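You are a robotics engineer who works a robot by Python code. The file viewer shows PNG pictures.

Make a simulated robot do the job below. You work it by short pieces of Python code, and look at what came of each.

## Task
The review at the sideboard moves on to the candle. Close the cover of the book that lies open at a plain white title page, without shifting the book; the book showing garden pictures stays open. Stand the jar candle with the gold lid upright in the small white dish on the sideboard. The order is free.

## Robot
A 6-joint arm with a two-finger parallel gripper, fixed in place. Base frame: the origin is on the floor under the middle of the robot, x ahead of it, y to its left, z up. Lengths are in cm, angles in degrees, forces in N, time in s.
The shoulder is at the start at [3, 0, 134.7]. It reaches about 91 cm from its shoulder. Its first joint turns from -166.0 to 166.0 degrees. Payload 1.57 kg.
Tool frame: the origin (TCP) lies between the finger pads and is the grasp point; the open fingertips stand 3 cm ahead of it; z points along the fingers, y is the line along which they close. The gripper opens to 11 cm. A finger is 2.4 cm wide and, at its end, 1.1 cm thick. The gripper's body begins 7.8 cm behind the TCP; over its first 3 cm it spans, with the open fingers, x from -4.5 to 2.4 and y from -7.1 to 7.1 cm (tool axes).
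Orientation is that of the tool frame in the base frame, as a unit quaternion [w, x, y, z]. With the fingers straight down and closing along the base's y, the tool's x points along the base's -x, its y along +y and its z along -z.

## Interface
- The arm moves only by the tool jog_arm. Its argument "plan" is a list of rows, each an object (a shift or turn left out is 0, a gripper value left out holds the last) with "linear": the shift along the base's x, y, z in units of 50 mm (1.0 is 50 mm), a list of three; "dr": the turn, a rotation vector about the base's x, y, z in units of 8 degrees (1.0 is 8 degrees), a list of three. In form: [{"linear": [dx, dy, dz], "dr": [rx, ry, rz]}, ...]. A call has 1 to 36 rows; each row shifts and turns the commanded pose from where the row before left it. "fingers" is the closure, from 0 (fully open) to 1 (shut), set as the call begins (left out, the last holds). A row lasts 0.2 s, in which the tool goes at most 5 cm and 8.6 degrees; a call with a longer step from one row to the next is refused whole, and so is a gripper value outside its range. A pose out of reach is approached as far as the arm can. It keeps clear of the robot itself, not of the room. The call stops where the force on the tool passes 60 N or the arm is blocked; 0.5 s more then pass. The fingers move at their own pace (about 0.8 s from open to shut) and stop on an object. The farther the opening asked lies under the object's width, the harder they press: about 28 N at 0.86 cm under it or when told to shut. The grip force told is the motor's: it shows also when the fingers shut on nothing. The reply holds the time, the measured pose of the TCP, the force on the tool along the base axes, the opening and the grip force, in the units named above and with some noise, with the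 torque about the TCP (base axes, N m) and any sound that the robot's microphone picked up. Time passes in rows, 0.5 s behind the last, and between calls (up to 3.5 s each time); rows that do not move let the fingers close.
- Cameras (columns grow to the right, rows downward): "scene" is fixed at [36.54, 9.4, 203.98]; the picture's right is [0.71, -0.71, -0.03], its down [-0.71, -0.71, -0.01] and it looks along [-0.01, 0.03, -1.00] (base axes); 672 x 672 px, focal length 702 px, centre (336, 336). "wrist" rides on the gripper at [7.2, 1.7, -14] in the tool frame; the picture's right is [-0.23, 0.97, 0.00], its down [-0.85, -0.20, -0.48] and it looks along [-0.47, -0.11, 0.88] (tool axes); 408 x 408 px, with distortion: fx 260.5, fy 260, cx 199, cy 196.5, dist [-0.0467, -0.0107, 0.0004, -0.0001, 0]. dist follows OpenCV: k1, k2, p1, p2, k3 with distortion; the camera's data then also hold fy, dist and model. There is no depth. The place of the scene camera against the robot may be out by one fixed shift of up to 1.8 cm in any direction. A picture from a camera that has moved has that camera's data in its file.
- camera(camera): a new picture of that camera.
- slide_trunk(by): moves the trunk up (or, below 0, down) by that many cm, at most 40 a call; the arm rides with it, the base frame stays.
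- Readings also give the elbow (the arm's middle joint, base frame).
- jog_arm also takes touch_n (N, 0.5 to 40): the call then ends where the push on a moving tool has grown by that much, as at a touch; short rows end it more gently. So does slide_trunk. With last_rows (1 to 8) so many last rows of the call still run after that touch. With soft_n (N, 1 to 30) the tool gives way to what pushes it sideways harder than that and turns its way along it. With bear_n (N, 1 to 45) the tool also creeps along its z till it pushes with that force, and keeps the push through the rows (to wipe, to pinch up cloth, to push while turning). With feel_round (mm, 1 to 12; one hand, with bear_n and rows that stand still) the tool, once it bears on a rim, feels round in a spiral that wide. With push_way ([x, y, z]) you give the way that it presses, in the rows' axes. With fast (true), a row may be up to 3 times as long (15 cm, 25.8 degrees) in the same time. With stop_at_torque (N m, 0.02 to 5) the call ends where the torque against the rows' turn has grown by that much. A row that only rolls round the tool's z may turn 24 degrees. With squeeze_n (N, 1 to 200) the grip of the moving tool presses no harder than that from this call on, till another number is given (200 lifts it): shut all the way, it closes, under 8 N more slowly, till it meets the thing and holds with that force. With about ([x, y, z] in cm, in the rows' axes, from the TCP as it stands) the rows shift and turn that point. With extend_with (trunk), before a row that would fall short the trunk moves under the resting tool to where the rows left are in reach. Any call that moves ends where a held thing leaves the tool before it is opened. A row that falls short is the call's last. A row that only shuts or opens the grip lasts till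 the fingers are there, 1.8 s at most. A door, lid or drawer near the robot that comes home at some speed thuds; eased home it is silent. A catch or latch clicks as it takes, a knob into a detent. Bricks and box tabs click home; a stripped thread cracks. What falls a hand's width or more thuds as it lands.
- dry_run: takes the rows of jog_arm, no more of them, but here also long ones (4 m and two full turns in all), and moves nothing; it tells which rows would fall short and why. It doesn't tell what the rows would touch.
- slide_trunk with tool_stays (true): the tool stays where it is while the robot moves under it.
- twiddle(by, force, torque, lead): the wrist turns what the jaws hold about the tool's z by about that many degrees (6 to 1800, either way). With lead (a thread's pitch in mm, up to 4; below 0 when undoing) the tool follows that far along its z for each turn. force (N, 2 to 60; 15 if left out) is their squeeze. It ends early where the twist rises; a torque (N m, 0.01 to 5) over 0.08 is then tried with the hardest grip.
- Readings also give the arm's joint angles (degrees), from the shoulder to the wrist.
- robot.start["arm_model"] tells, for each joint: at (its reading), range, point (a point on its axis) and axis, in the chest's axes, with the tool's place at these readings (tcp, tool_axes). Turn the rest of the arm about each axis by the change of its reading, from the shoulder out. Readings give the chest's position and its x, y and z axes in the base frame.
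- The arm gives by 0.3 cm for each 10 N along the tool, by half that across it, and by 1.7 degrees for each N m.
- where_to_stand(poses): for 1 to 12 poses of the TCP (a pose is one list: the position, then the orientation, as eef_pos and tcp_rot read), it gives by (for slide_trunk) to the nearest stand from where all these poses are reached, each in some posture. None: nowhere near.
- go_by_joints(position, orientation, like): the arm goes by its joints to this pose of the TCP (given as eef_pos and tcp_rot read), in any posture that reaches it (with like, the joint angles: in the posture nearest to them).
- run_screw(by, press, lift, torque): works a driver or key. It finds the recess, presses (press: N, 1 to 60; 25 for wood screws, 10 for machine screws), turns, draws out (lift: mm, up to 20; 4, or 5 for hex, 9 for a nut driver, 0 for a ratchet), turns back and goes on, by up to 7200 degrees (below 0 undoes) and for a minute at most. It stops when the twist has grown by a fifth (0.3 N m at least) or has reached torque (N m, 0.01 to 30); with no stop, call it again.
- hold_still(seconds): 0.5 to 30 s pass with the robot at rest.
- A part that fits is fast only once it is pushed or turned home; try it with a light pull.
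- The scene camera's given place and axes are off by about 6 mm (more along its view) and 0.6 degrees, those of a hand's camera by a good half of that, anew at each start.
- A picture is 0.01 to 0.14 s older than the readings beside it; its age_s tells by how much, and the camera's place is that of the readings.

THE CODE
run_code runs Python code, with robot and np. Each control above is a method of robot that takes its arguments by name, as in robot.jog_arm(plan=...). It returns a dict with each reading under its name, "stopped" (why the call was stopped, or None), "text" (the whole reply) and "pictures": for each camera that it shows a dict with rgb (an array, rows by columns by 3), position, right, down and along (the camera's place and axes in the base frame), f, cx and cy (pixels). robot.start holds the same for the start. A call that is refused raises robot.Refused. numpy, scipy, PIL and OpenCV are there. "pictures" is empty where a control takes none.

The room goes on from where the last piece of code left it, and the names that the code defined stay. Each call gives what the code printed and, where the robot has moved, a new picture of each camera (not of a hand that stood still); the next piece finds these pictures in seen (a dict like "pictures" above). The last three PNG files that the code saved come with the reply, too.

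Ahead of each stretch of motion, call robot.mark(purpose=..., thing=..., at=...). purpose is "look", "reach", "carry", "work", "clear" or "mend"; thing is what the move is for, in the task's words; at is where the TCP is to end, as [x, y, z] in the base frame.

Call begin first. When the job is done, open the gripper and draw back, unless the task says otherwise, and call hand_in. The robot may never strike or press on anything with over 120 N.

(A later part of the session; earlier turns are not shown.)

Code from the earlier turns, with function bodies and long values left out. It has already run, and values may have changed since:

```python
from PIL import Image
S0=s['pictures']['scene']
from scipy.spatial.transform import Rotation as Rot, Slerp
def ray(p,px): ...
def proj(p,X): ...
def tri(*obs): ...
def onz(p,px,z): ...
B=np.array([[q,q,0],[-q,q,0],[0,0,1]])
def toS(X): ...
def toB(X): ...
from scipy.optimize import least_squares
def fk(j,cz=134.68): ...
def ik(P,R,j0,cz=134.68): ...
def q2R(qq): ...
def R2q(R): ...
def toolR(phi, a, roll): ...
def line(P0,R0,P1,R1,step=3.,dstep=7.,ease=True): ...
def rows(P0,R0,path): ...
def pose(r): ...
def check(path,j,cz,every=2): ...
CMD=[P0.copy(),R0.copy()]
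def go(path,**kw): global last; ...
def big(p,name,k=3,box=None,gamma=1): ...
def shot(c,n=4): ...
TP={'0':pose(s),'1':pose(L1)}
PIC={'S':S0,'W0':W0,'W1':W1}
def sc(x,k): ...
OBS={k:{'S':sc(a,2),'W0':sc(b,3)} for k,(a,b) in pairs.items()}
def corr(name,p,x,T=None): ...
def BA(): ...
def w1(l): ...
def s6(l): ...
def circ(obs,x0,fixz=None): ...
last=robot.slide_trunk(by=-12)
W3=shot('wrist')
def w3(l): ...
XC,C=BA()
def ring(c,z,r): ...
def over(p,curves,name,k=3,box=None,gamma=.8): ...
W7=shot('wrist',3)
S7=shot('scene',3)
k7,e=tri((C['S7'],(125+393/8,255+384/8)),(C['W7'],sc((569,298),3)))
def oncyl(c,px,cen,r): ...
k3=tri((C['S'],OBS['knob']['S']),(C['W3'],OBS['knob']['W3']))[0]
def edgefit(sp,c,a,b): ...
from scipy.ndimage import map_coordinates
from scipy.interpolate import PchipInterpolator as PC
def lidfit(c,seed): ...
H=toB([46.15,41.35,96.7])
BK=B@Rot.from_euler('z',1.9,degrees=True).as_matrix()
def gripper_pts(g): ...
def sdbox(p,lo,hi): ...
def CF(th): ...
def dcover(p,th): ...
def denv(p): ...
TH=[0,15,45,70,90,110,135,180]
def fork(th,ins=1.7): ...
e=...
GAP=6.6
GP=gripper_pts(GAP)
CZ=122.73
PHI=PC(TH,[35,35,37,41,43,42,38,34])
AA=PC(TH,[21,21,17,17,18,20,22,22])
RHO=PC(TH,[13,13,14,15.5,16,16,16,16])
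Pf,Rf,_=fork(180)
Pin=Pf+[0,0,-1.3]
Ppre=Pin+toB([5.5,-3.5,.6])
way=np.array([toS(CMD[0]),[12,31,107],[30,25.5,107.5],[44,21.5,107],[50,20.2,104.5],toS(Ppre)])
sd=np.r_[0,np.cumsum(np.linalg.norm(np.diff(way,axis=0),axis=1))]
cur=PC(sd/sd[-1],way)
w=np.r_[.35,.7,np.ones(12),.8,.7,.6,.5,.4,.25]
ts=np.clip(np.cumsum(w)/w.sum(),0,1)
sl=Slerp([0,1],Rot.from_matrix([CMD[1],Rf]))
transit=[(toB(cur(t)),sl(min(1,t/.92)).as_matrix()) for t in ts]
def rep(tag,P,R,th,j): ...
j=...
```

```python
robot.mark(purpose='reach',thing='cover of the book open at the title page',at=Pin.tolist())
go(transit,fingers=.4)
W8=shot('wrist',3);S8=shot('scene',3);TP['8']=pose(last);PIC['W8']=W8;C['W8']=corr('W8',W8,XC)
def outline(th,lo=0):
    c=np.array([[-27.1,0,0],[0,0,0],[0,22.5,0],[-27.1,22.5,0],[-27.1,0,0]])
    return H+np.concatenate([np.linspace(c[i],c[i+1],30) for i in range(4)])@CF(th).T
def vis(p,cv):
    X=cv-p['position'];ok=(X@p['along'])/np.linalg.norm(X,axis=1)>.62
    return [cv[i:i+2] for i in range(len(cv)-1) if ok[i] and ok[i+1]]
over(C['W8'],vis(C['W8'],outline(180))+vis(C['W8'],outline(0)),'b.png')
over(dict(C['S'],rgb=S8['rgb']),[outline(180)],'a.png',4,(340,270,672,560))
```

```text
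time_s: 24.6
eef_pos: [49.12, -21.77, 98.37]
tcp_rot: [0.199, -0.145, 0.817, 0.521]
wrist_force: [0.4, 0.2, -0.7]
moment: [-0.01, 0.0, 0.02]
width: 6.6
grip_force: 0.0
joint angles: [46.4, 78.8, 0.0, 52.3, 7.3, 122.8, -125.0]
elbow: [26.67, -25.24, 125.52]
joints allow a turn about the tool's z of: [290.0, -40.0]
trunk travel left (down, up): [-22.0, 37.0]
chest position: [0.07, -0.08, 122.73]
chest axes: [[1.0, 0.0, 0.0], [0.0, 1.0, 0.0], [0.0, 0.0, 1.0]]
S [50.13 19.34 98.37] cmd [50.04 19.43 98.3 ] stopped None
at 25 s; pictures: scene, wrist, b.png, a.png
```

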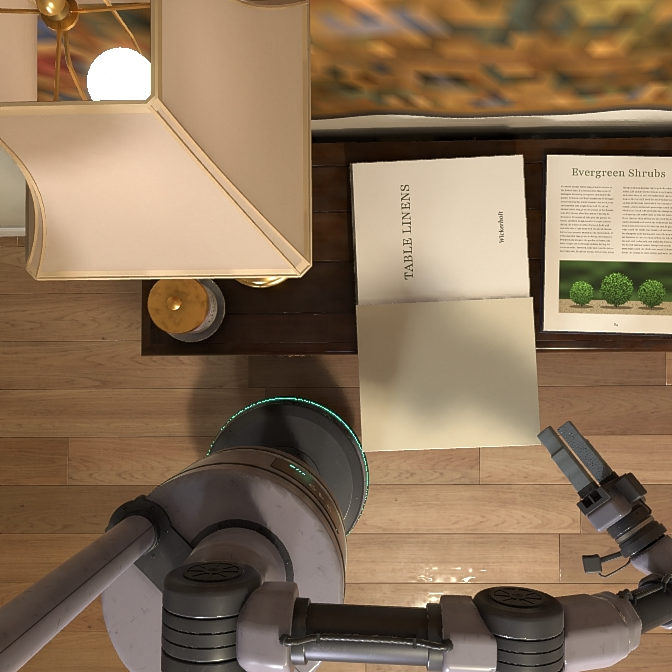

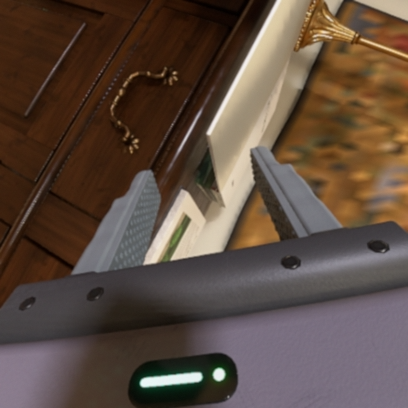

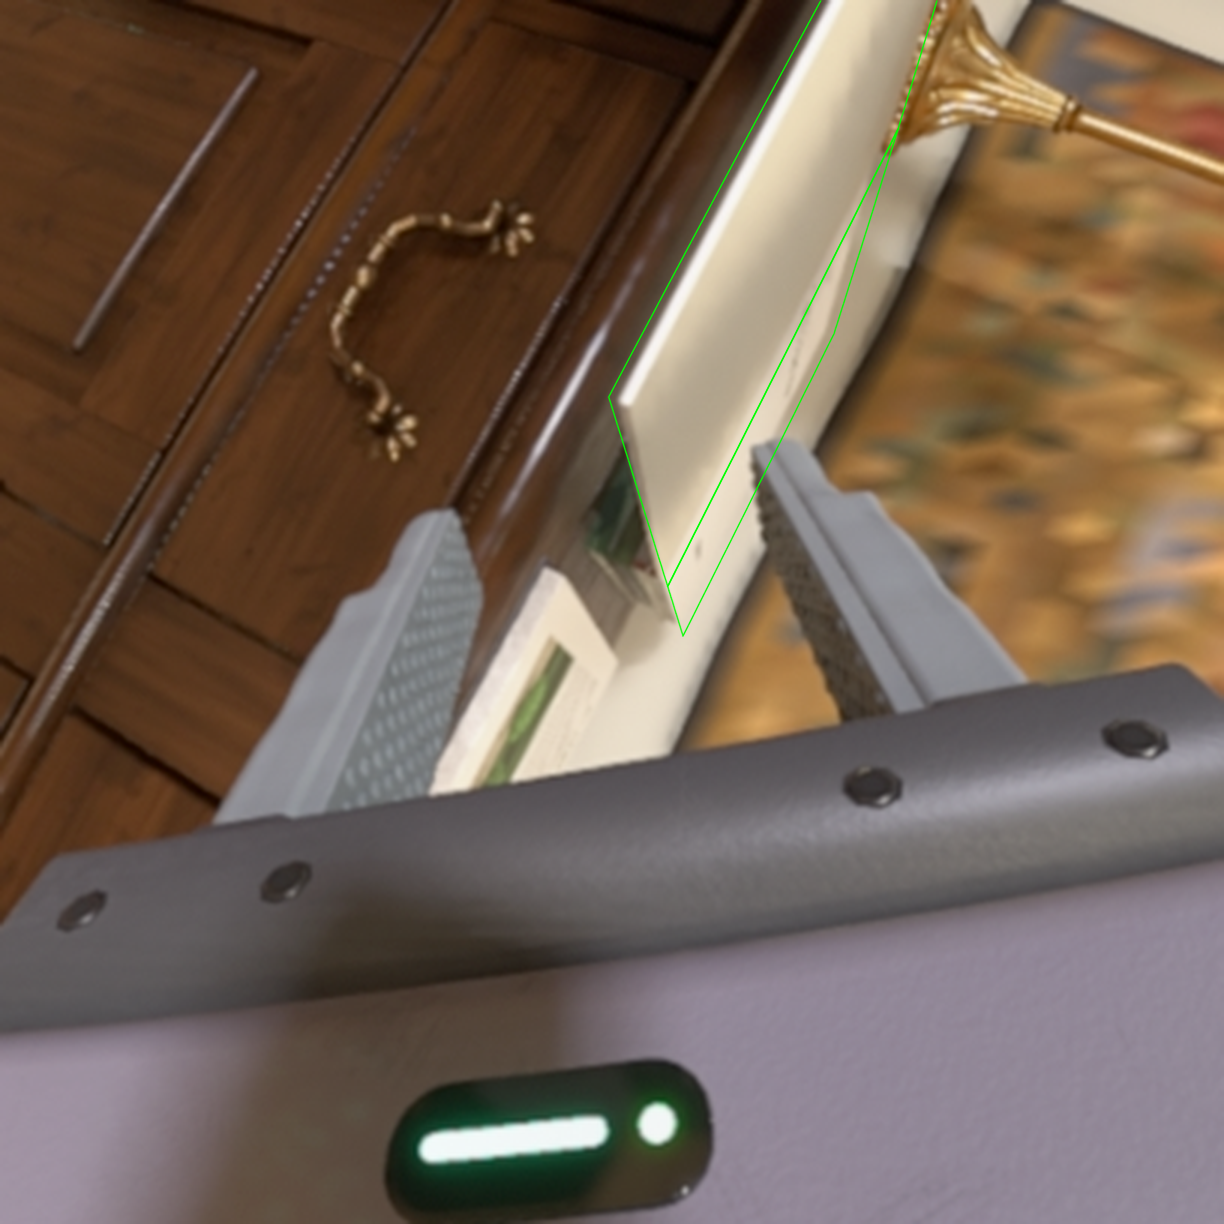

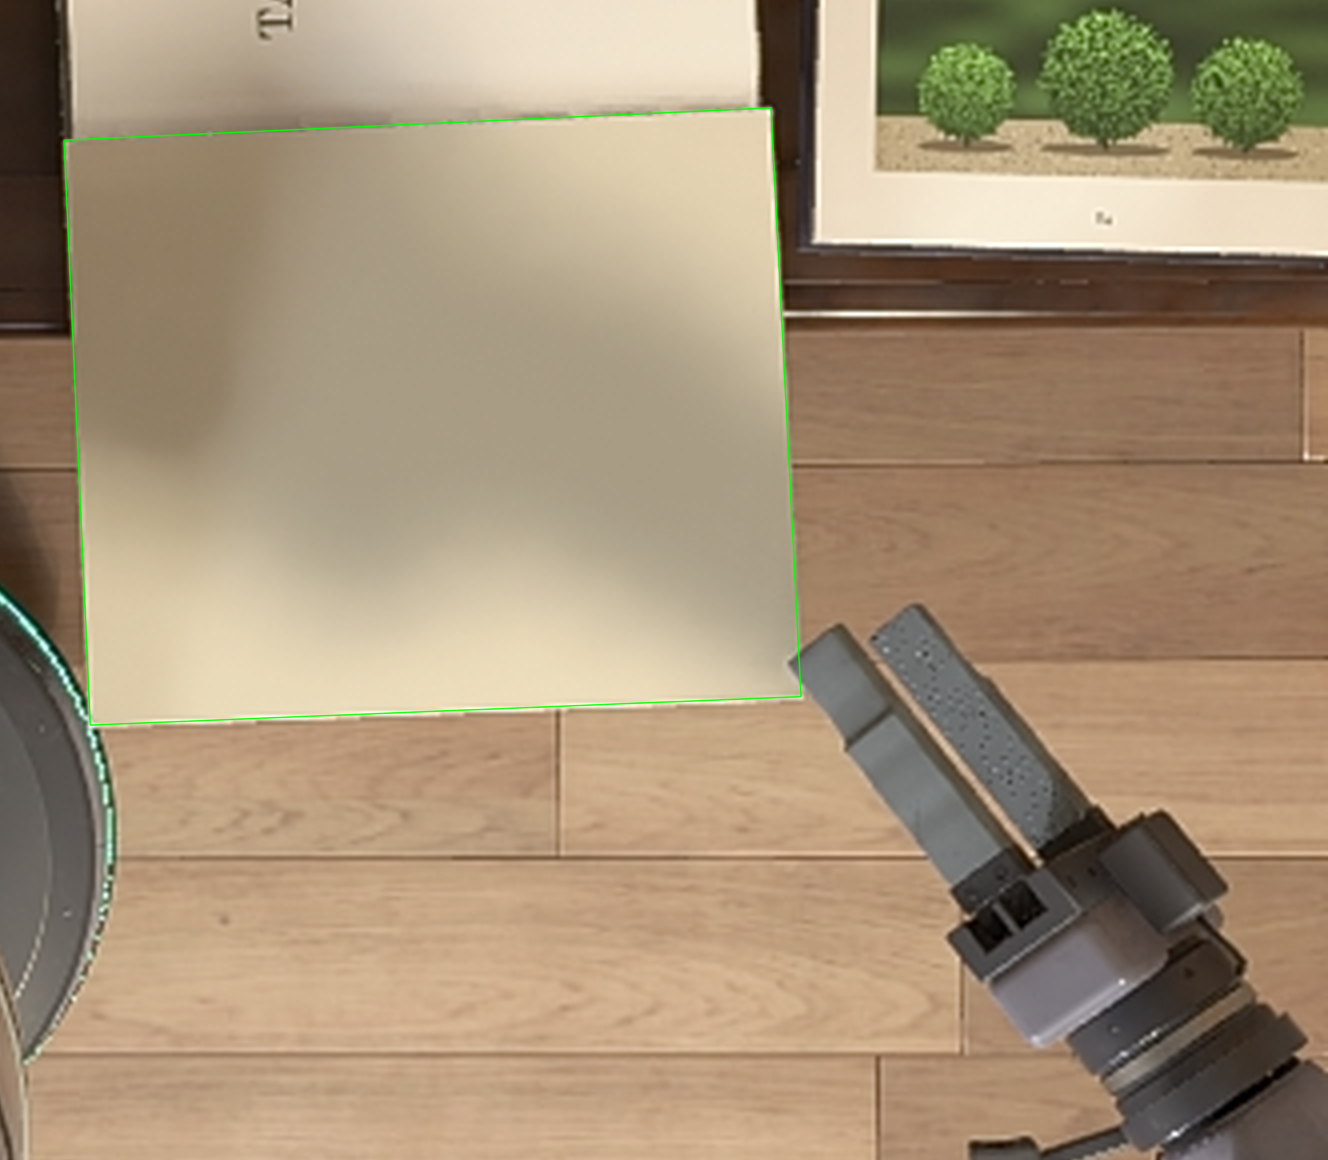

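```python
OBS['cover nr']['W8']=sc((631,407),3);OBS['g ll']['W8']=sc((559,573),3);OBS['g tl']['W8']=sc((618,662),3)
OBS['gp2']['W8']=sc((557,636),3);OBS['gp1']['W8']=sc((573,659),3)
OBS['page tr']={'S':sc((1046,309),2),'W8':sc((679,622),3)}
XC,C=BA()
P,R=TP['8'];print((proj(C['S'],[P+R@[0,-3.3,3],P+R@[0,4.3,3]])-[340,270])*4)
big(W8,'a.png',10,(170,120,260,230),.7)
```

```text
scene [ 0.19  0.52  0.8   0.46 -0.64 -0.39] wrist [-0.19 -0.49  0.23  0.14  0.49 -0.55] rms 0.7649486042608743 [ 0.5   0.99  0.81 -0.14 -0.03 -0.73 -1.32  0.21  1.35 -0.54]
cover nr [46.91 19.08 97.14]
spine l [18.99 40.48 96.48]
spine r [46.11 41.47 96.61]
g ll [48.59 36.41 92.96]
g tl [49.66 64.29 93.25]
gp1 [51.27 47.52 93.15]
gp2 [50.83 39.3  93.53]
T [27.2  44.71 96.22]
S [26.77 58.74 96.25]
page tl [18.55 62.64 96.19]
sb corner [-16.03  32.8   91.  ]
knob [  4.75  37.08 102.75]
label [ 7.15 33.97 96.93]
room [-123.47   65.67   17.84]
page tr [44.91 63.59 96.1 ]
[[880.95 620.12]
 [801.86 641.62]]
at 25 s; pictures: a.png
```

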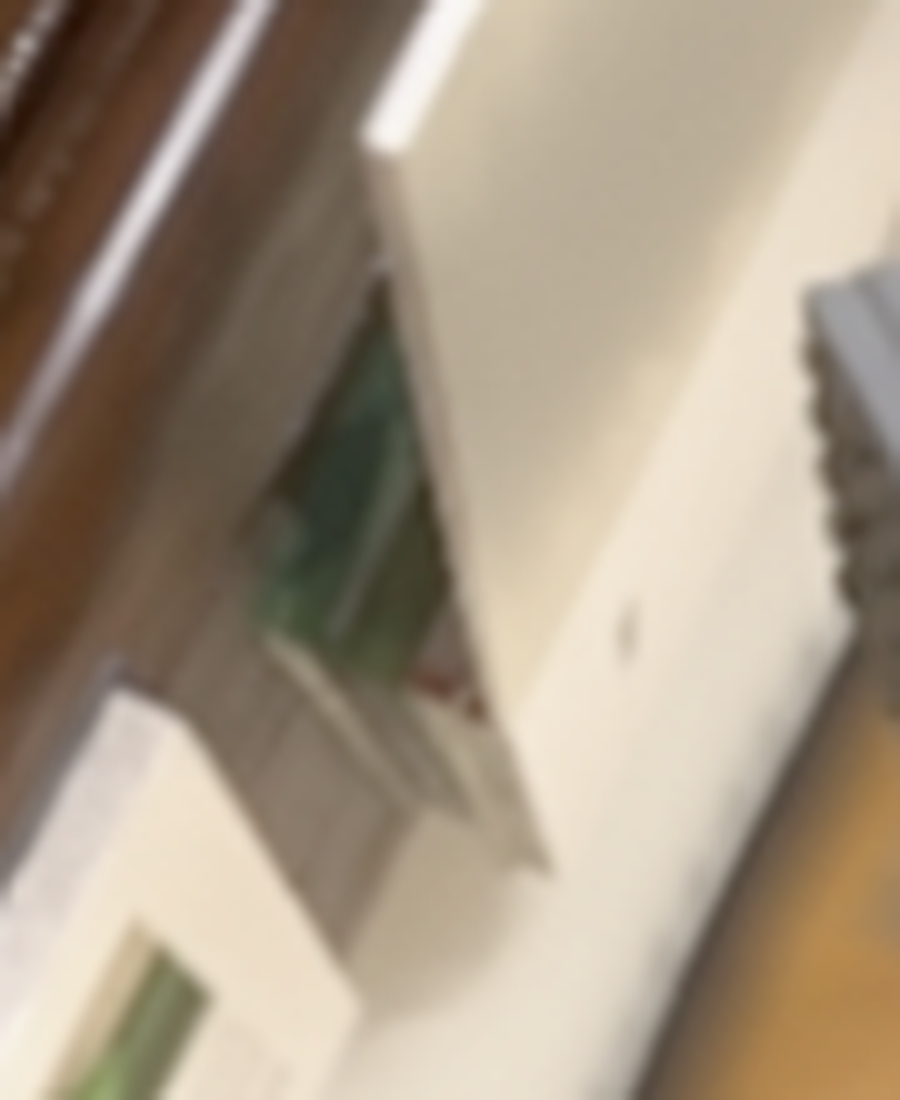

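```python
H=toB([45.9,41.45,96.4]);GAP=7.1;GP=gripper_pts(GAP)
def arc(t0,t1,step=1.4,dstep=6.,ein=True,eout=True):
    ths=np.linspace(t0,t1,120);ps=[fork(t,1.8)[:2] for t in ths]
    c=np.r_[0,np.cumsum([max(np.linalg.norm(b[0]-a[0])/step,np.degrees(Rot.from_matrix(b[1]@a[1].T).magnitude())/dstep) for a,b in zip(ps,ps[1:])])]
    w=np.r_[[.4,.7] if ein else [],np.ones(int(np.ceil(c[-1]))-1),[.7,.4] if eout else []]
    return [fork(t,1.8)[:2] for t in np.interp(np.cumsum(w)/w.sum()*c[-1],c,ths)]
Pf,Rf,_=fork(180,1.8);Pin=Pf+[0,0,-.6]
for th in (105,90,70,45,30,20,17):P,R,pl=fork(th,1.8);j=rep(th,P,R,th,j)
p1=line(CMD[0],CMD[1],Pin,Rf,1.8)+[(Pf,Rf)]
p2=arc(180,105);print(len(p1),len(p2))
robot.mark(purpose='work',thing='cover of the book open at the title page',at=p2[-1][0].tolist())
go(p1+p2,fingers=1-GAP/11)
def look(n,th):
    W=shot('wrist',2);S=shot('scene',2);TP[n]=pose(last);Cw=corr('W'+n,W,XC);Cs=dict(C['S'],rgb=S['rgb'])
    over(Cw,vis(Cw,outline(th))+vis(Cw,outline(0)),'b.png');over(Cs,[outline(th),outline(0)],'a.png',4,(330,130,672,430));return Cw,Cs
W9,S9=look('9',105)
```

```text
105 [ 43.6  37.  113.4] [ 27.  60.   0.  65.  18. 121.  -4.] 0.0 reach 59.7 cov [0.0, 1.8, 3.7, 8.9] 19.7 env [15.3, 15.9, 17.9, 28.8]
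90 [ 43.3  40.1 113.3] [ 25.  63.   0.  60.  21. 121.  10.] 0.0 reach 60.8 cov [1.0, 0.7, 5.8, 10.5] 22.0 env [15.4, 15.3, 17.2, 27.8]
70 [ 43.   44.8 111.7] [ 21.  67.   0.  57.  28. 115.  28.] 0.0 reach 61.6 cov [1.5, 0.0, 7.5, 12.6] 24.3 env [14.5, 12.8, 13.9, 24.7]
45 [ 42.6  49.3 106.8] [ 17.  72.   0.  54.  38. 106.  45.] 0.0 reach 62.2 cov [1.1, 0.0, 5.2, 13.4] 22.5 env [10.4, 7.0, 8.3, 19.0]
30 [ 42.6  50.7 103.8] [ 16.  75.   0.  52.  40. 101.  56.] 0.0 reach 62.5 cov [1.3, -0.0, 3.7, 13.1] 20.5 env [7.8, 3.4, 5.2, 15.6]
20 [ 42.6  51.2 101.9] [15. 77.  0. 50. 40. 98. 64.] 0.0 reach 62.8 cov [1.7, -0.0, 2.7, 12.7] 19.2 env [6.2, 1.2, 3.4, 13.4]
17 [ 42.7  51.4 101.5] [15. 78.  0. 50. 40. 98. 66.] 0.0 reach 63.0 cov [1.9, -0.0, 2.4, 12.5] 18.8 env [5.8, 0.6, 2.9, 12.7]
6 22
time_s: 30.6
eef_pos: [57.0, -4.73, 113.49]
tcp_rot: [-0.357, 0.53, 0.621, 0.453]
wrist_force: [0.3, -0.4, 0.6]
moment: [-0.02, -0.03, 0.0]
width: 7.13
grip_force: 0.1
joint angles: [27.4, 60.3, 0.0, 64.0, 17.6, 121.6, -4.1]
elbow: [31.29, -14.45, 136.68]
joints allow a turn about the tool's z of: [170.0, -160.0]
trunk travel left (down, up): [-22.0, 37.0]
chest position: [0.07, -0.08, 122.73]
chest axes: [[1.0, 0.0, 0.0], [0.0, 1.0, 0.0], [0.0, 0.0, 1.0]]
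S [ 43.65  36.96 113.49] cmd [ 43.58  37.02 113.38] stopped None
at 31 s; pictures: scene, wrist, b.png, a.png
```

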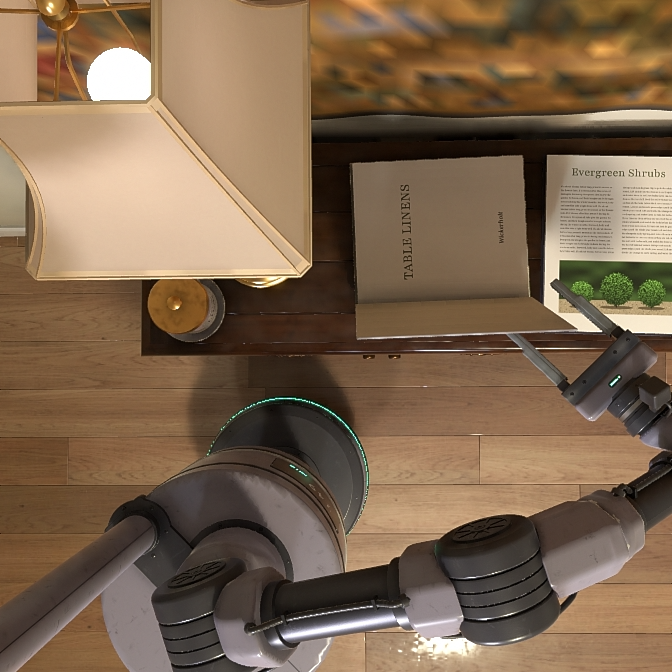

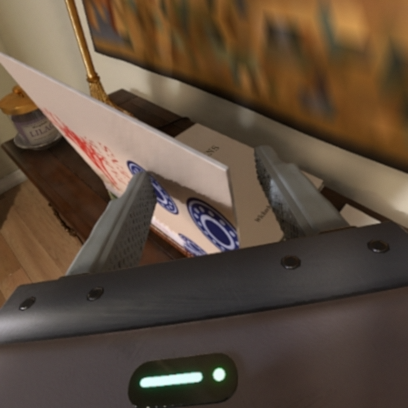

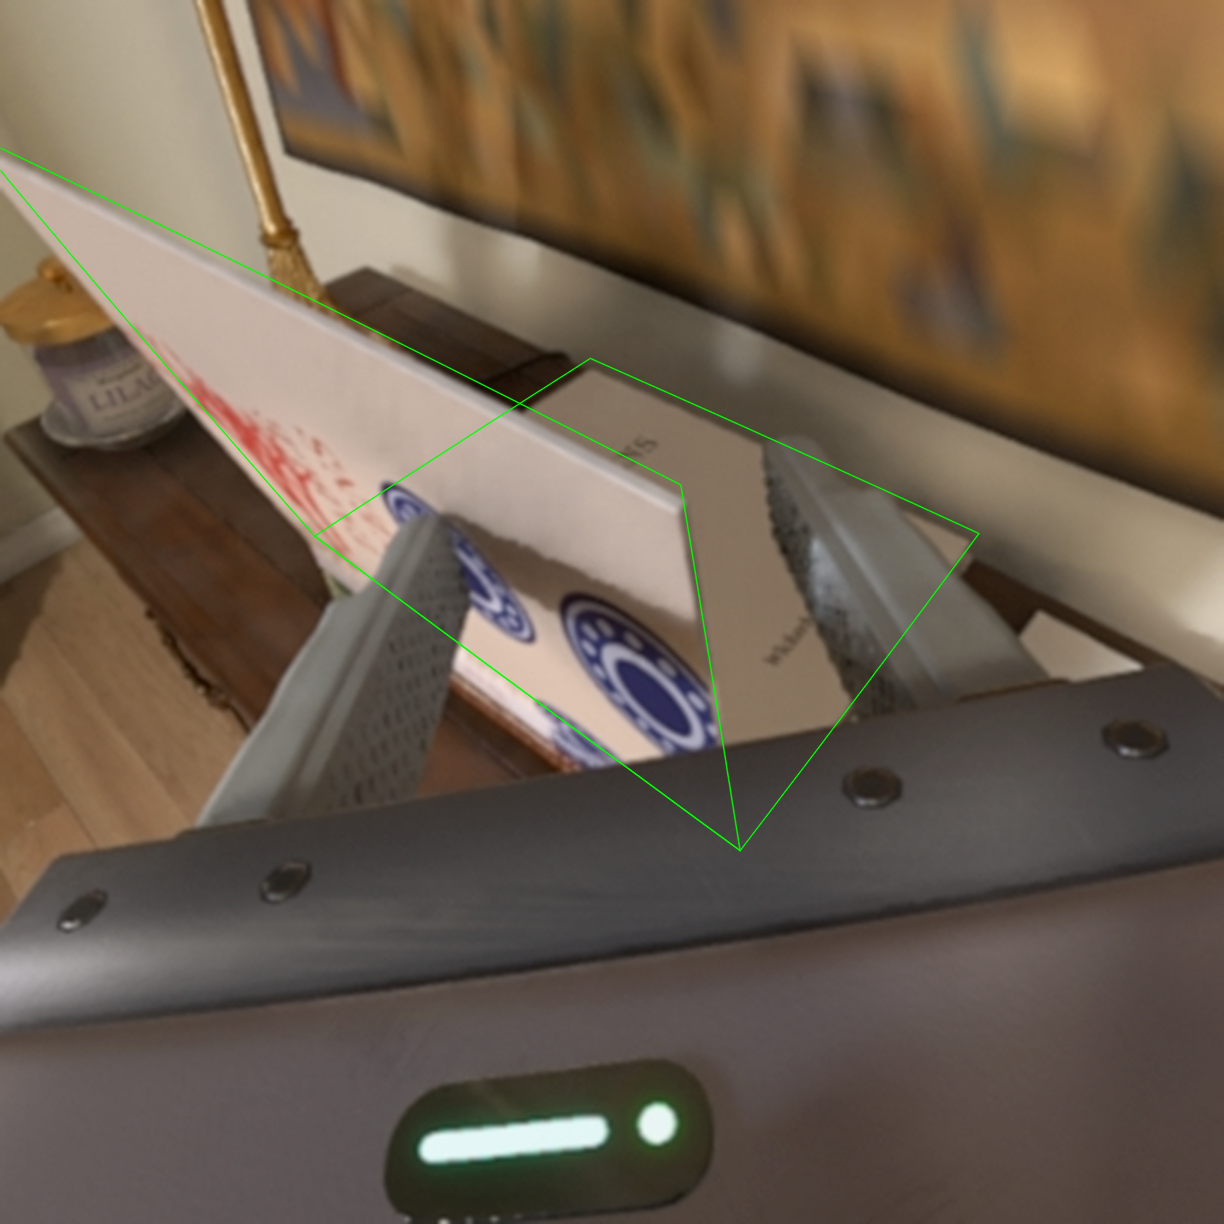

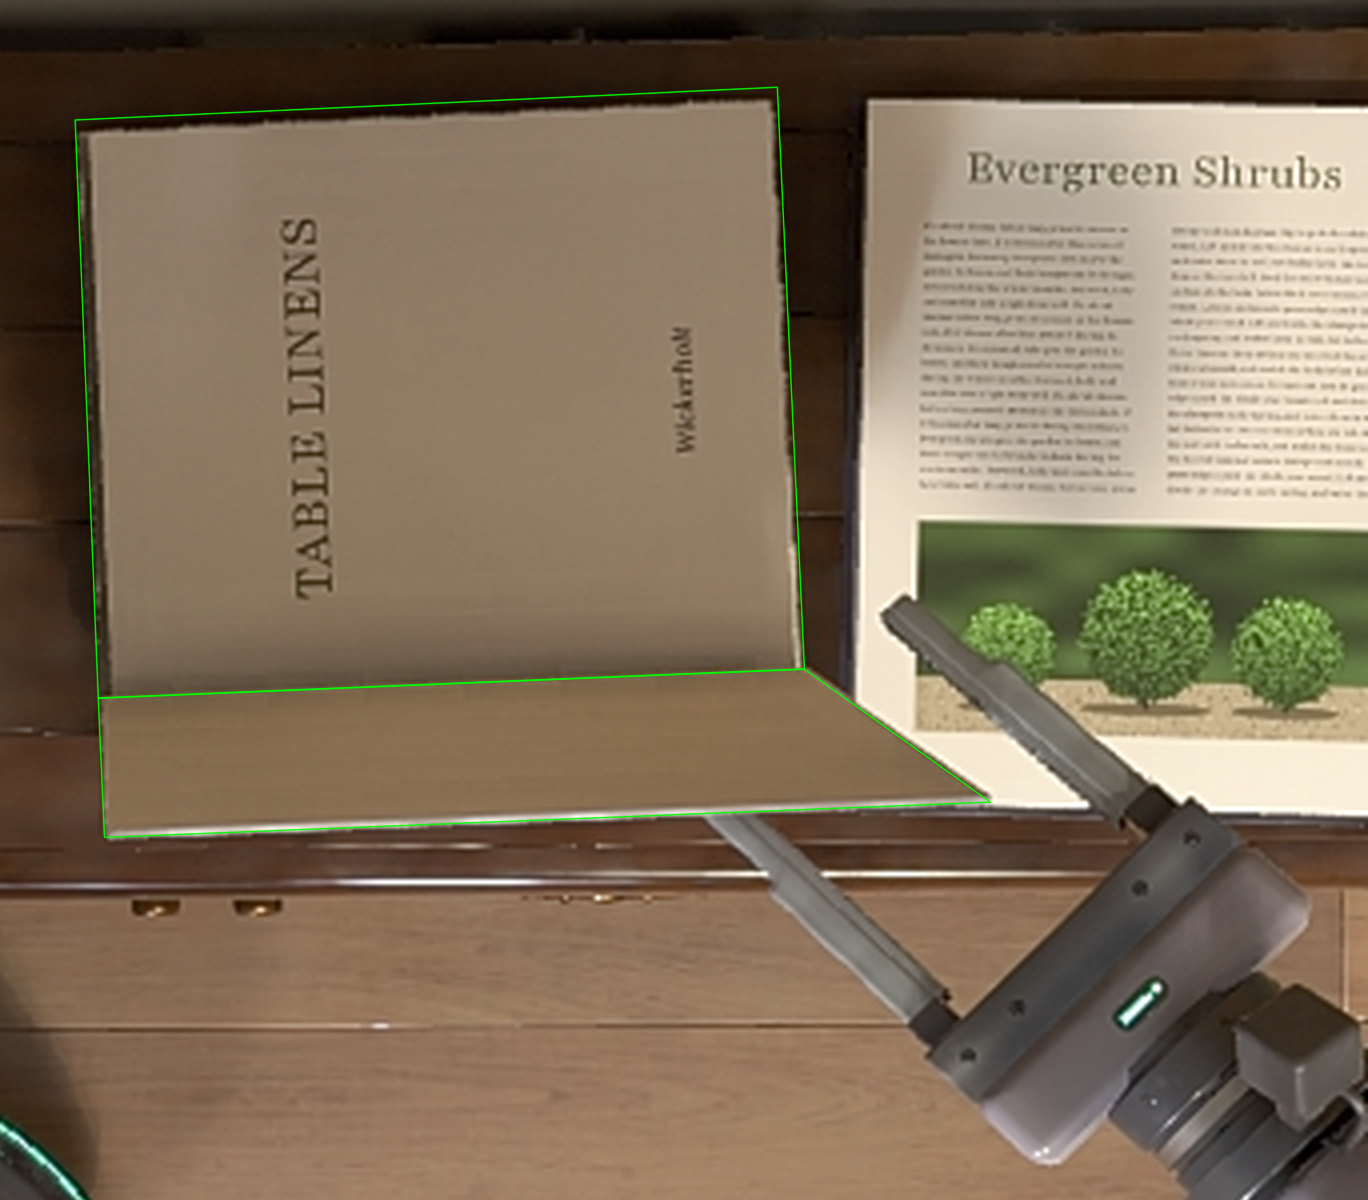

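```python
p3=arc(105,17.5,1.2);print(len(p3))
robot.mark(purpose='work',thing='cover of the book open at the title page',at=p3[-1][0].tolist())
go(p3)
W10,S10=look('10',17.5)
```

```text
21
time_s: 35.2
eef_pos: [66.36, 6.2, 101.66]
tcp_rot: [-0.497, 0.779, 0.267, 0.273]
wrist_force: [1.3, -1.6, -0.7]
moment: [0.03, 0.01, 0.01]
width: 7.09
grip_force: 0.7
joint angles: [15.3, 77.2, 0.0, 50.3, 40.2, 97.8, 65.6]
elbow: [36.23, -8.96, 126.44]
joints allow a turn about the tool's z of: [100.0, -230.0]
trunk travel left (down, up): [-22.0, 37.0]
chest position: [0.1, -0.09, 122.73]
chest axes: [[1.0, 0.0, -0.0002], [0.0, 1.0, 0.0001], [0.0002, -0.0001, 1.0]]
S [ 42.54  51.31 101.66] cmd [ 42.64  51.35 101.56] stopped None
at 35 s; pictures: scene, wrist, b.png, a.png
```

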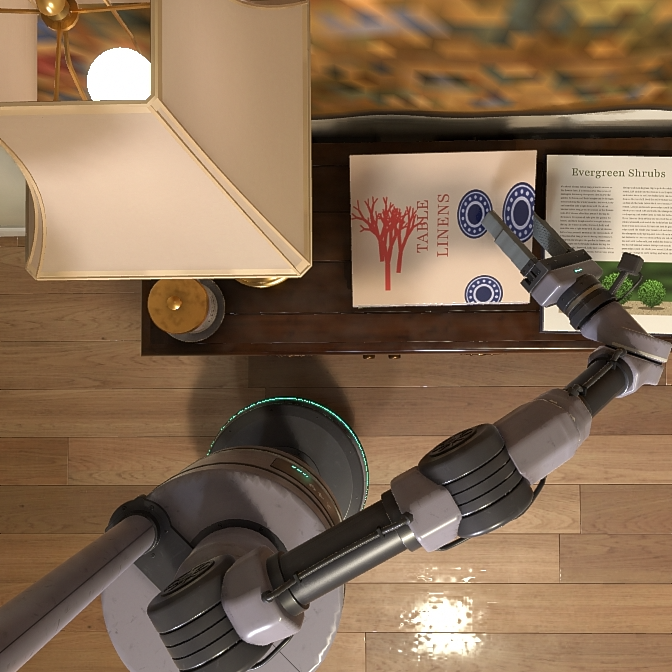

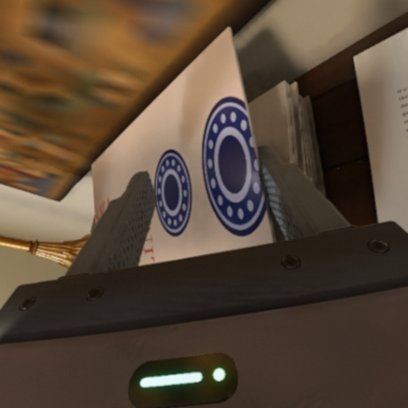

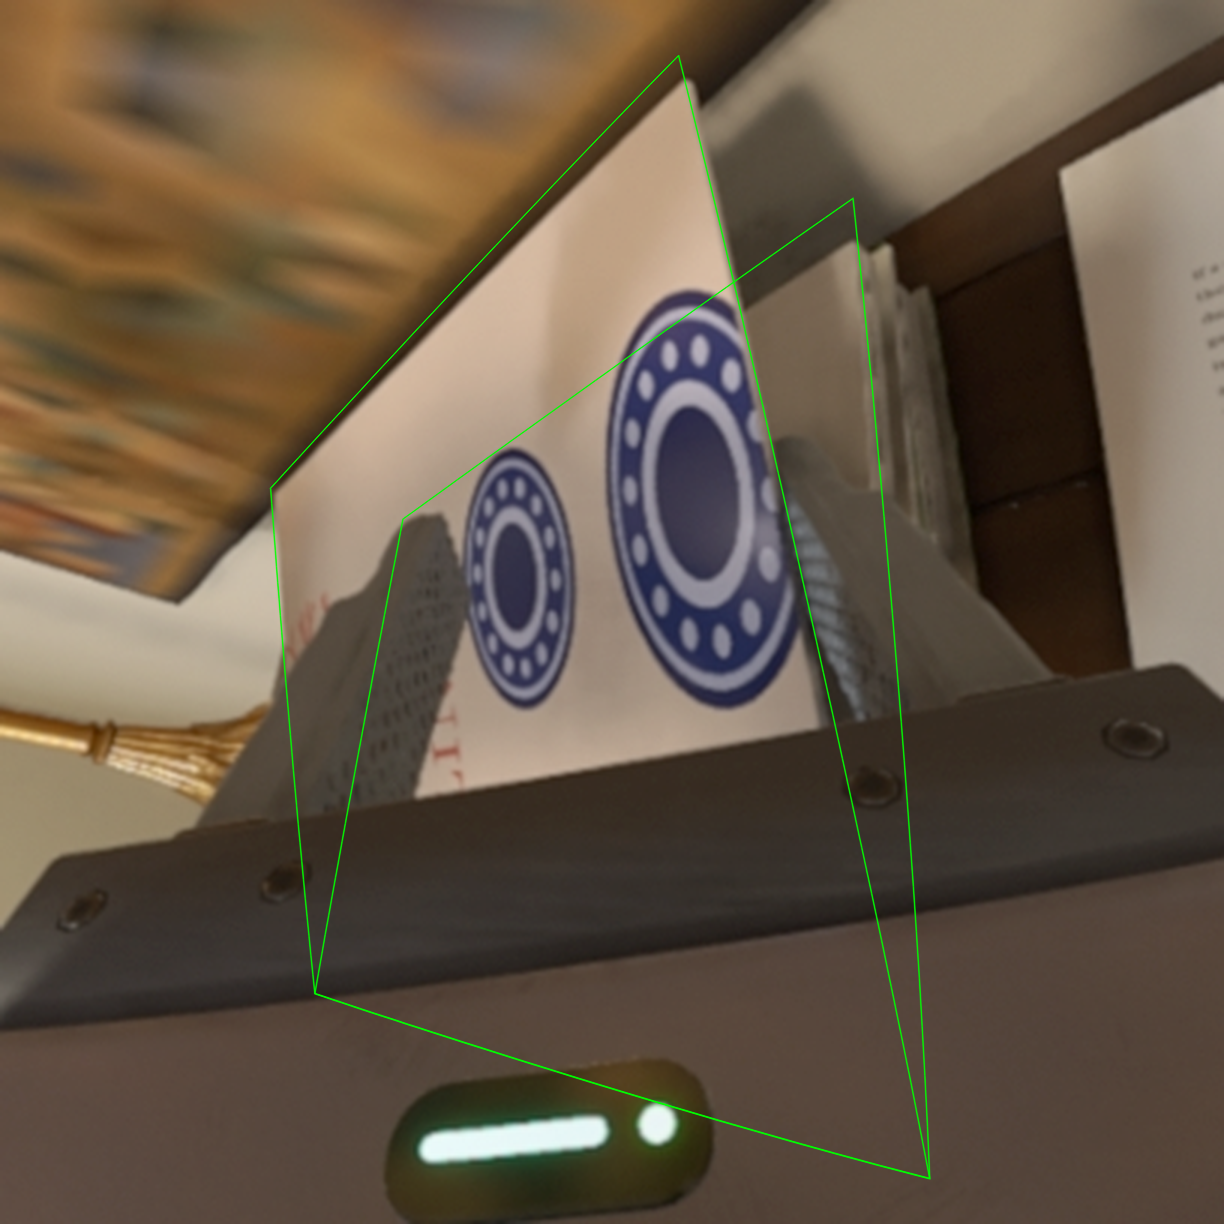

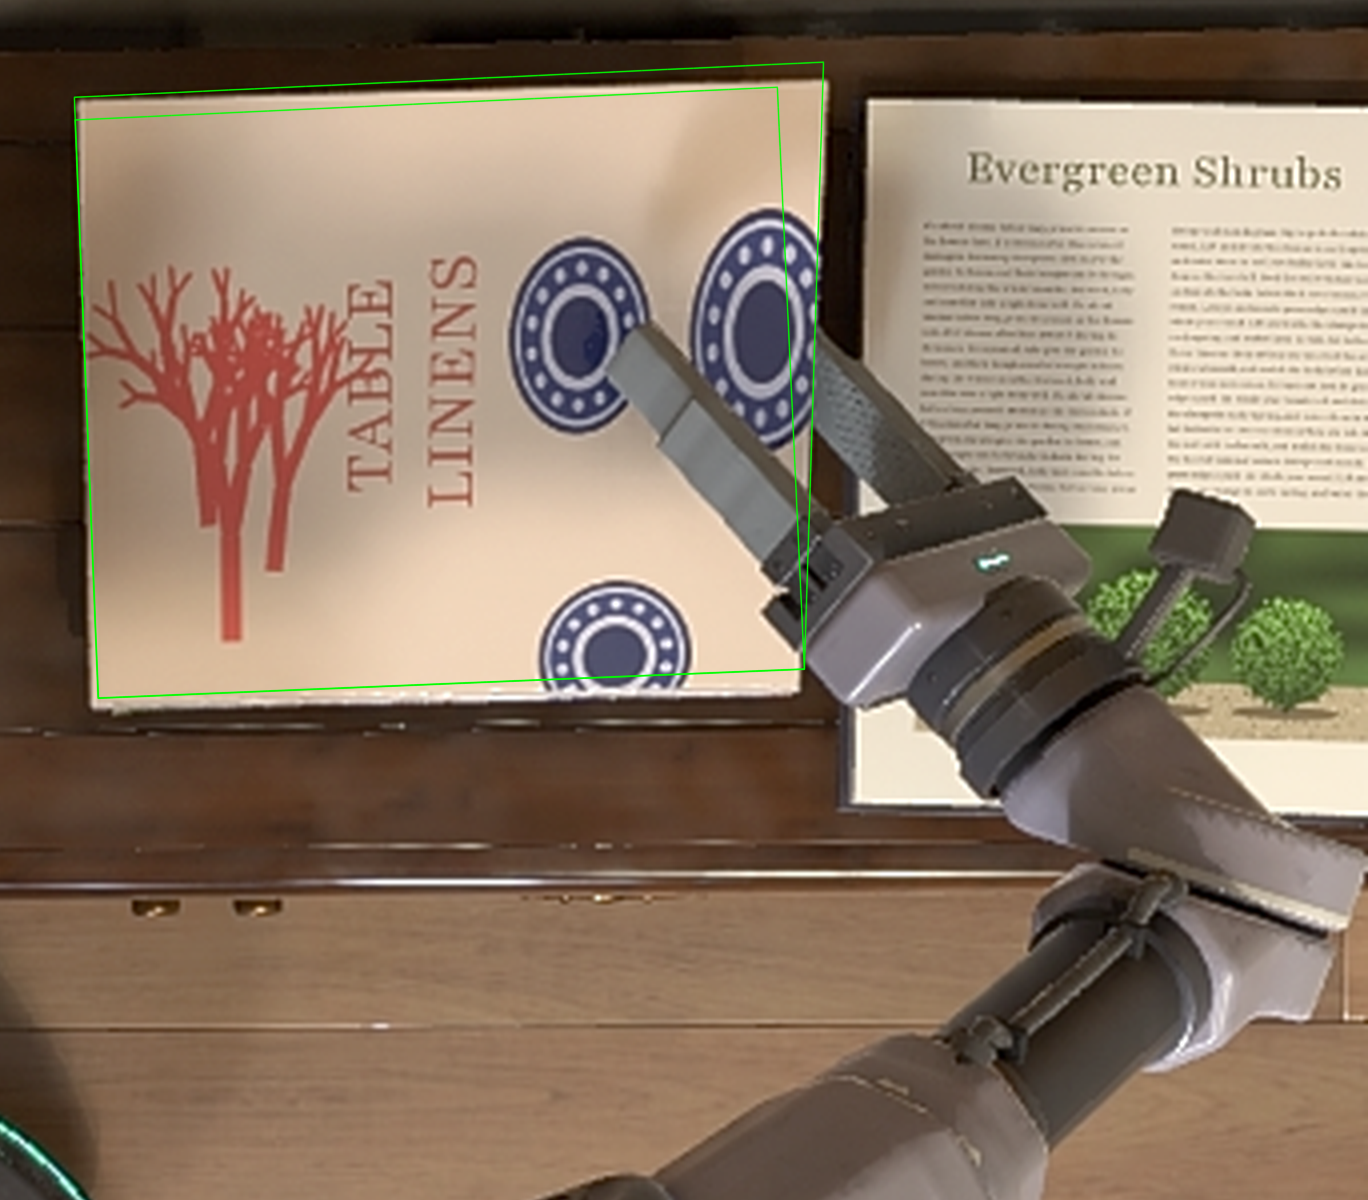

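```python
r=robot.hold_still(seconds=1);print(toS(r['mean force']),r['moment'])
S10=dict(C['S'],rgb=shot('scene',6)['rgb'])
big(S10,'a.png',6,(335,140,560,325),.6);big(S8,'b.png',6,(335,140,560,325),.6)
big(W10,'c.png',8,(230,50,390,250),.6)
print('page tr now',toS(onz(W10,sc((851,240),3),96.12)),'garden tl',toS(onz(W10,sc((1060,172),3),93.2)))
print('cover corner',toS(tri((W10,sc((690,78),3)),(S10,(330+827/4,130+80/4)))[0]))
for p in[(92,708),(798,693)]:print(toS(onz(S10,(330+p[0]/4,130+p[1]/4),96.5)))
```

```text
[ 0.74  0.59 -0.72] [0.02, 0.02, -0.04]
page tr now [44.84 62.81 96.12] garden tl [49.45 64.17 93.2 ]
cover corner [ 45.34  62.29 102.9 ]
[18.57 40.17 96.5 ]
[45.62 40.53 96.5 ]
at 36 s; pictures: scene, wrist, a.png, b.png, c.png
```

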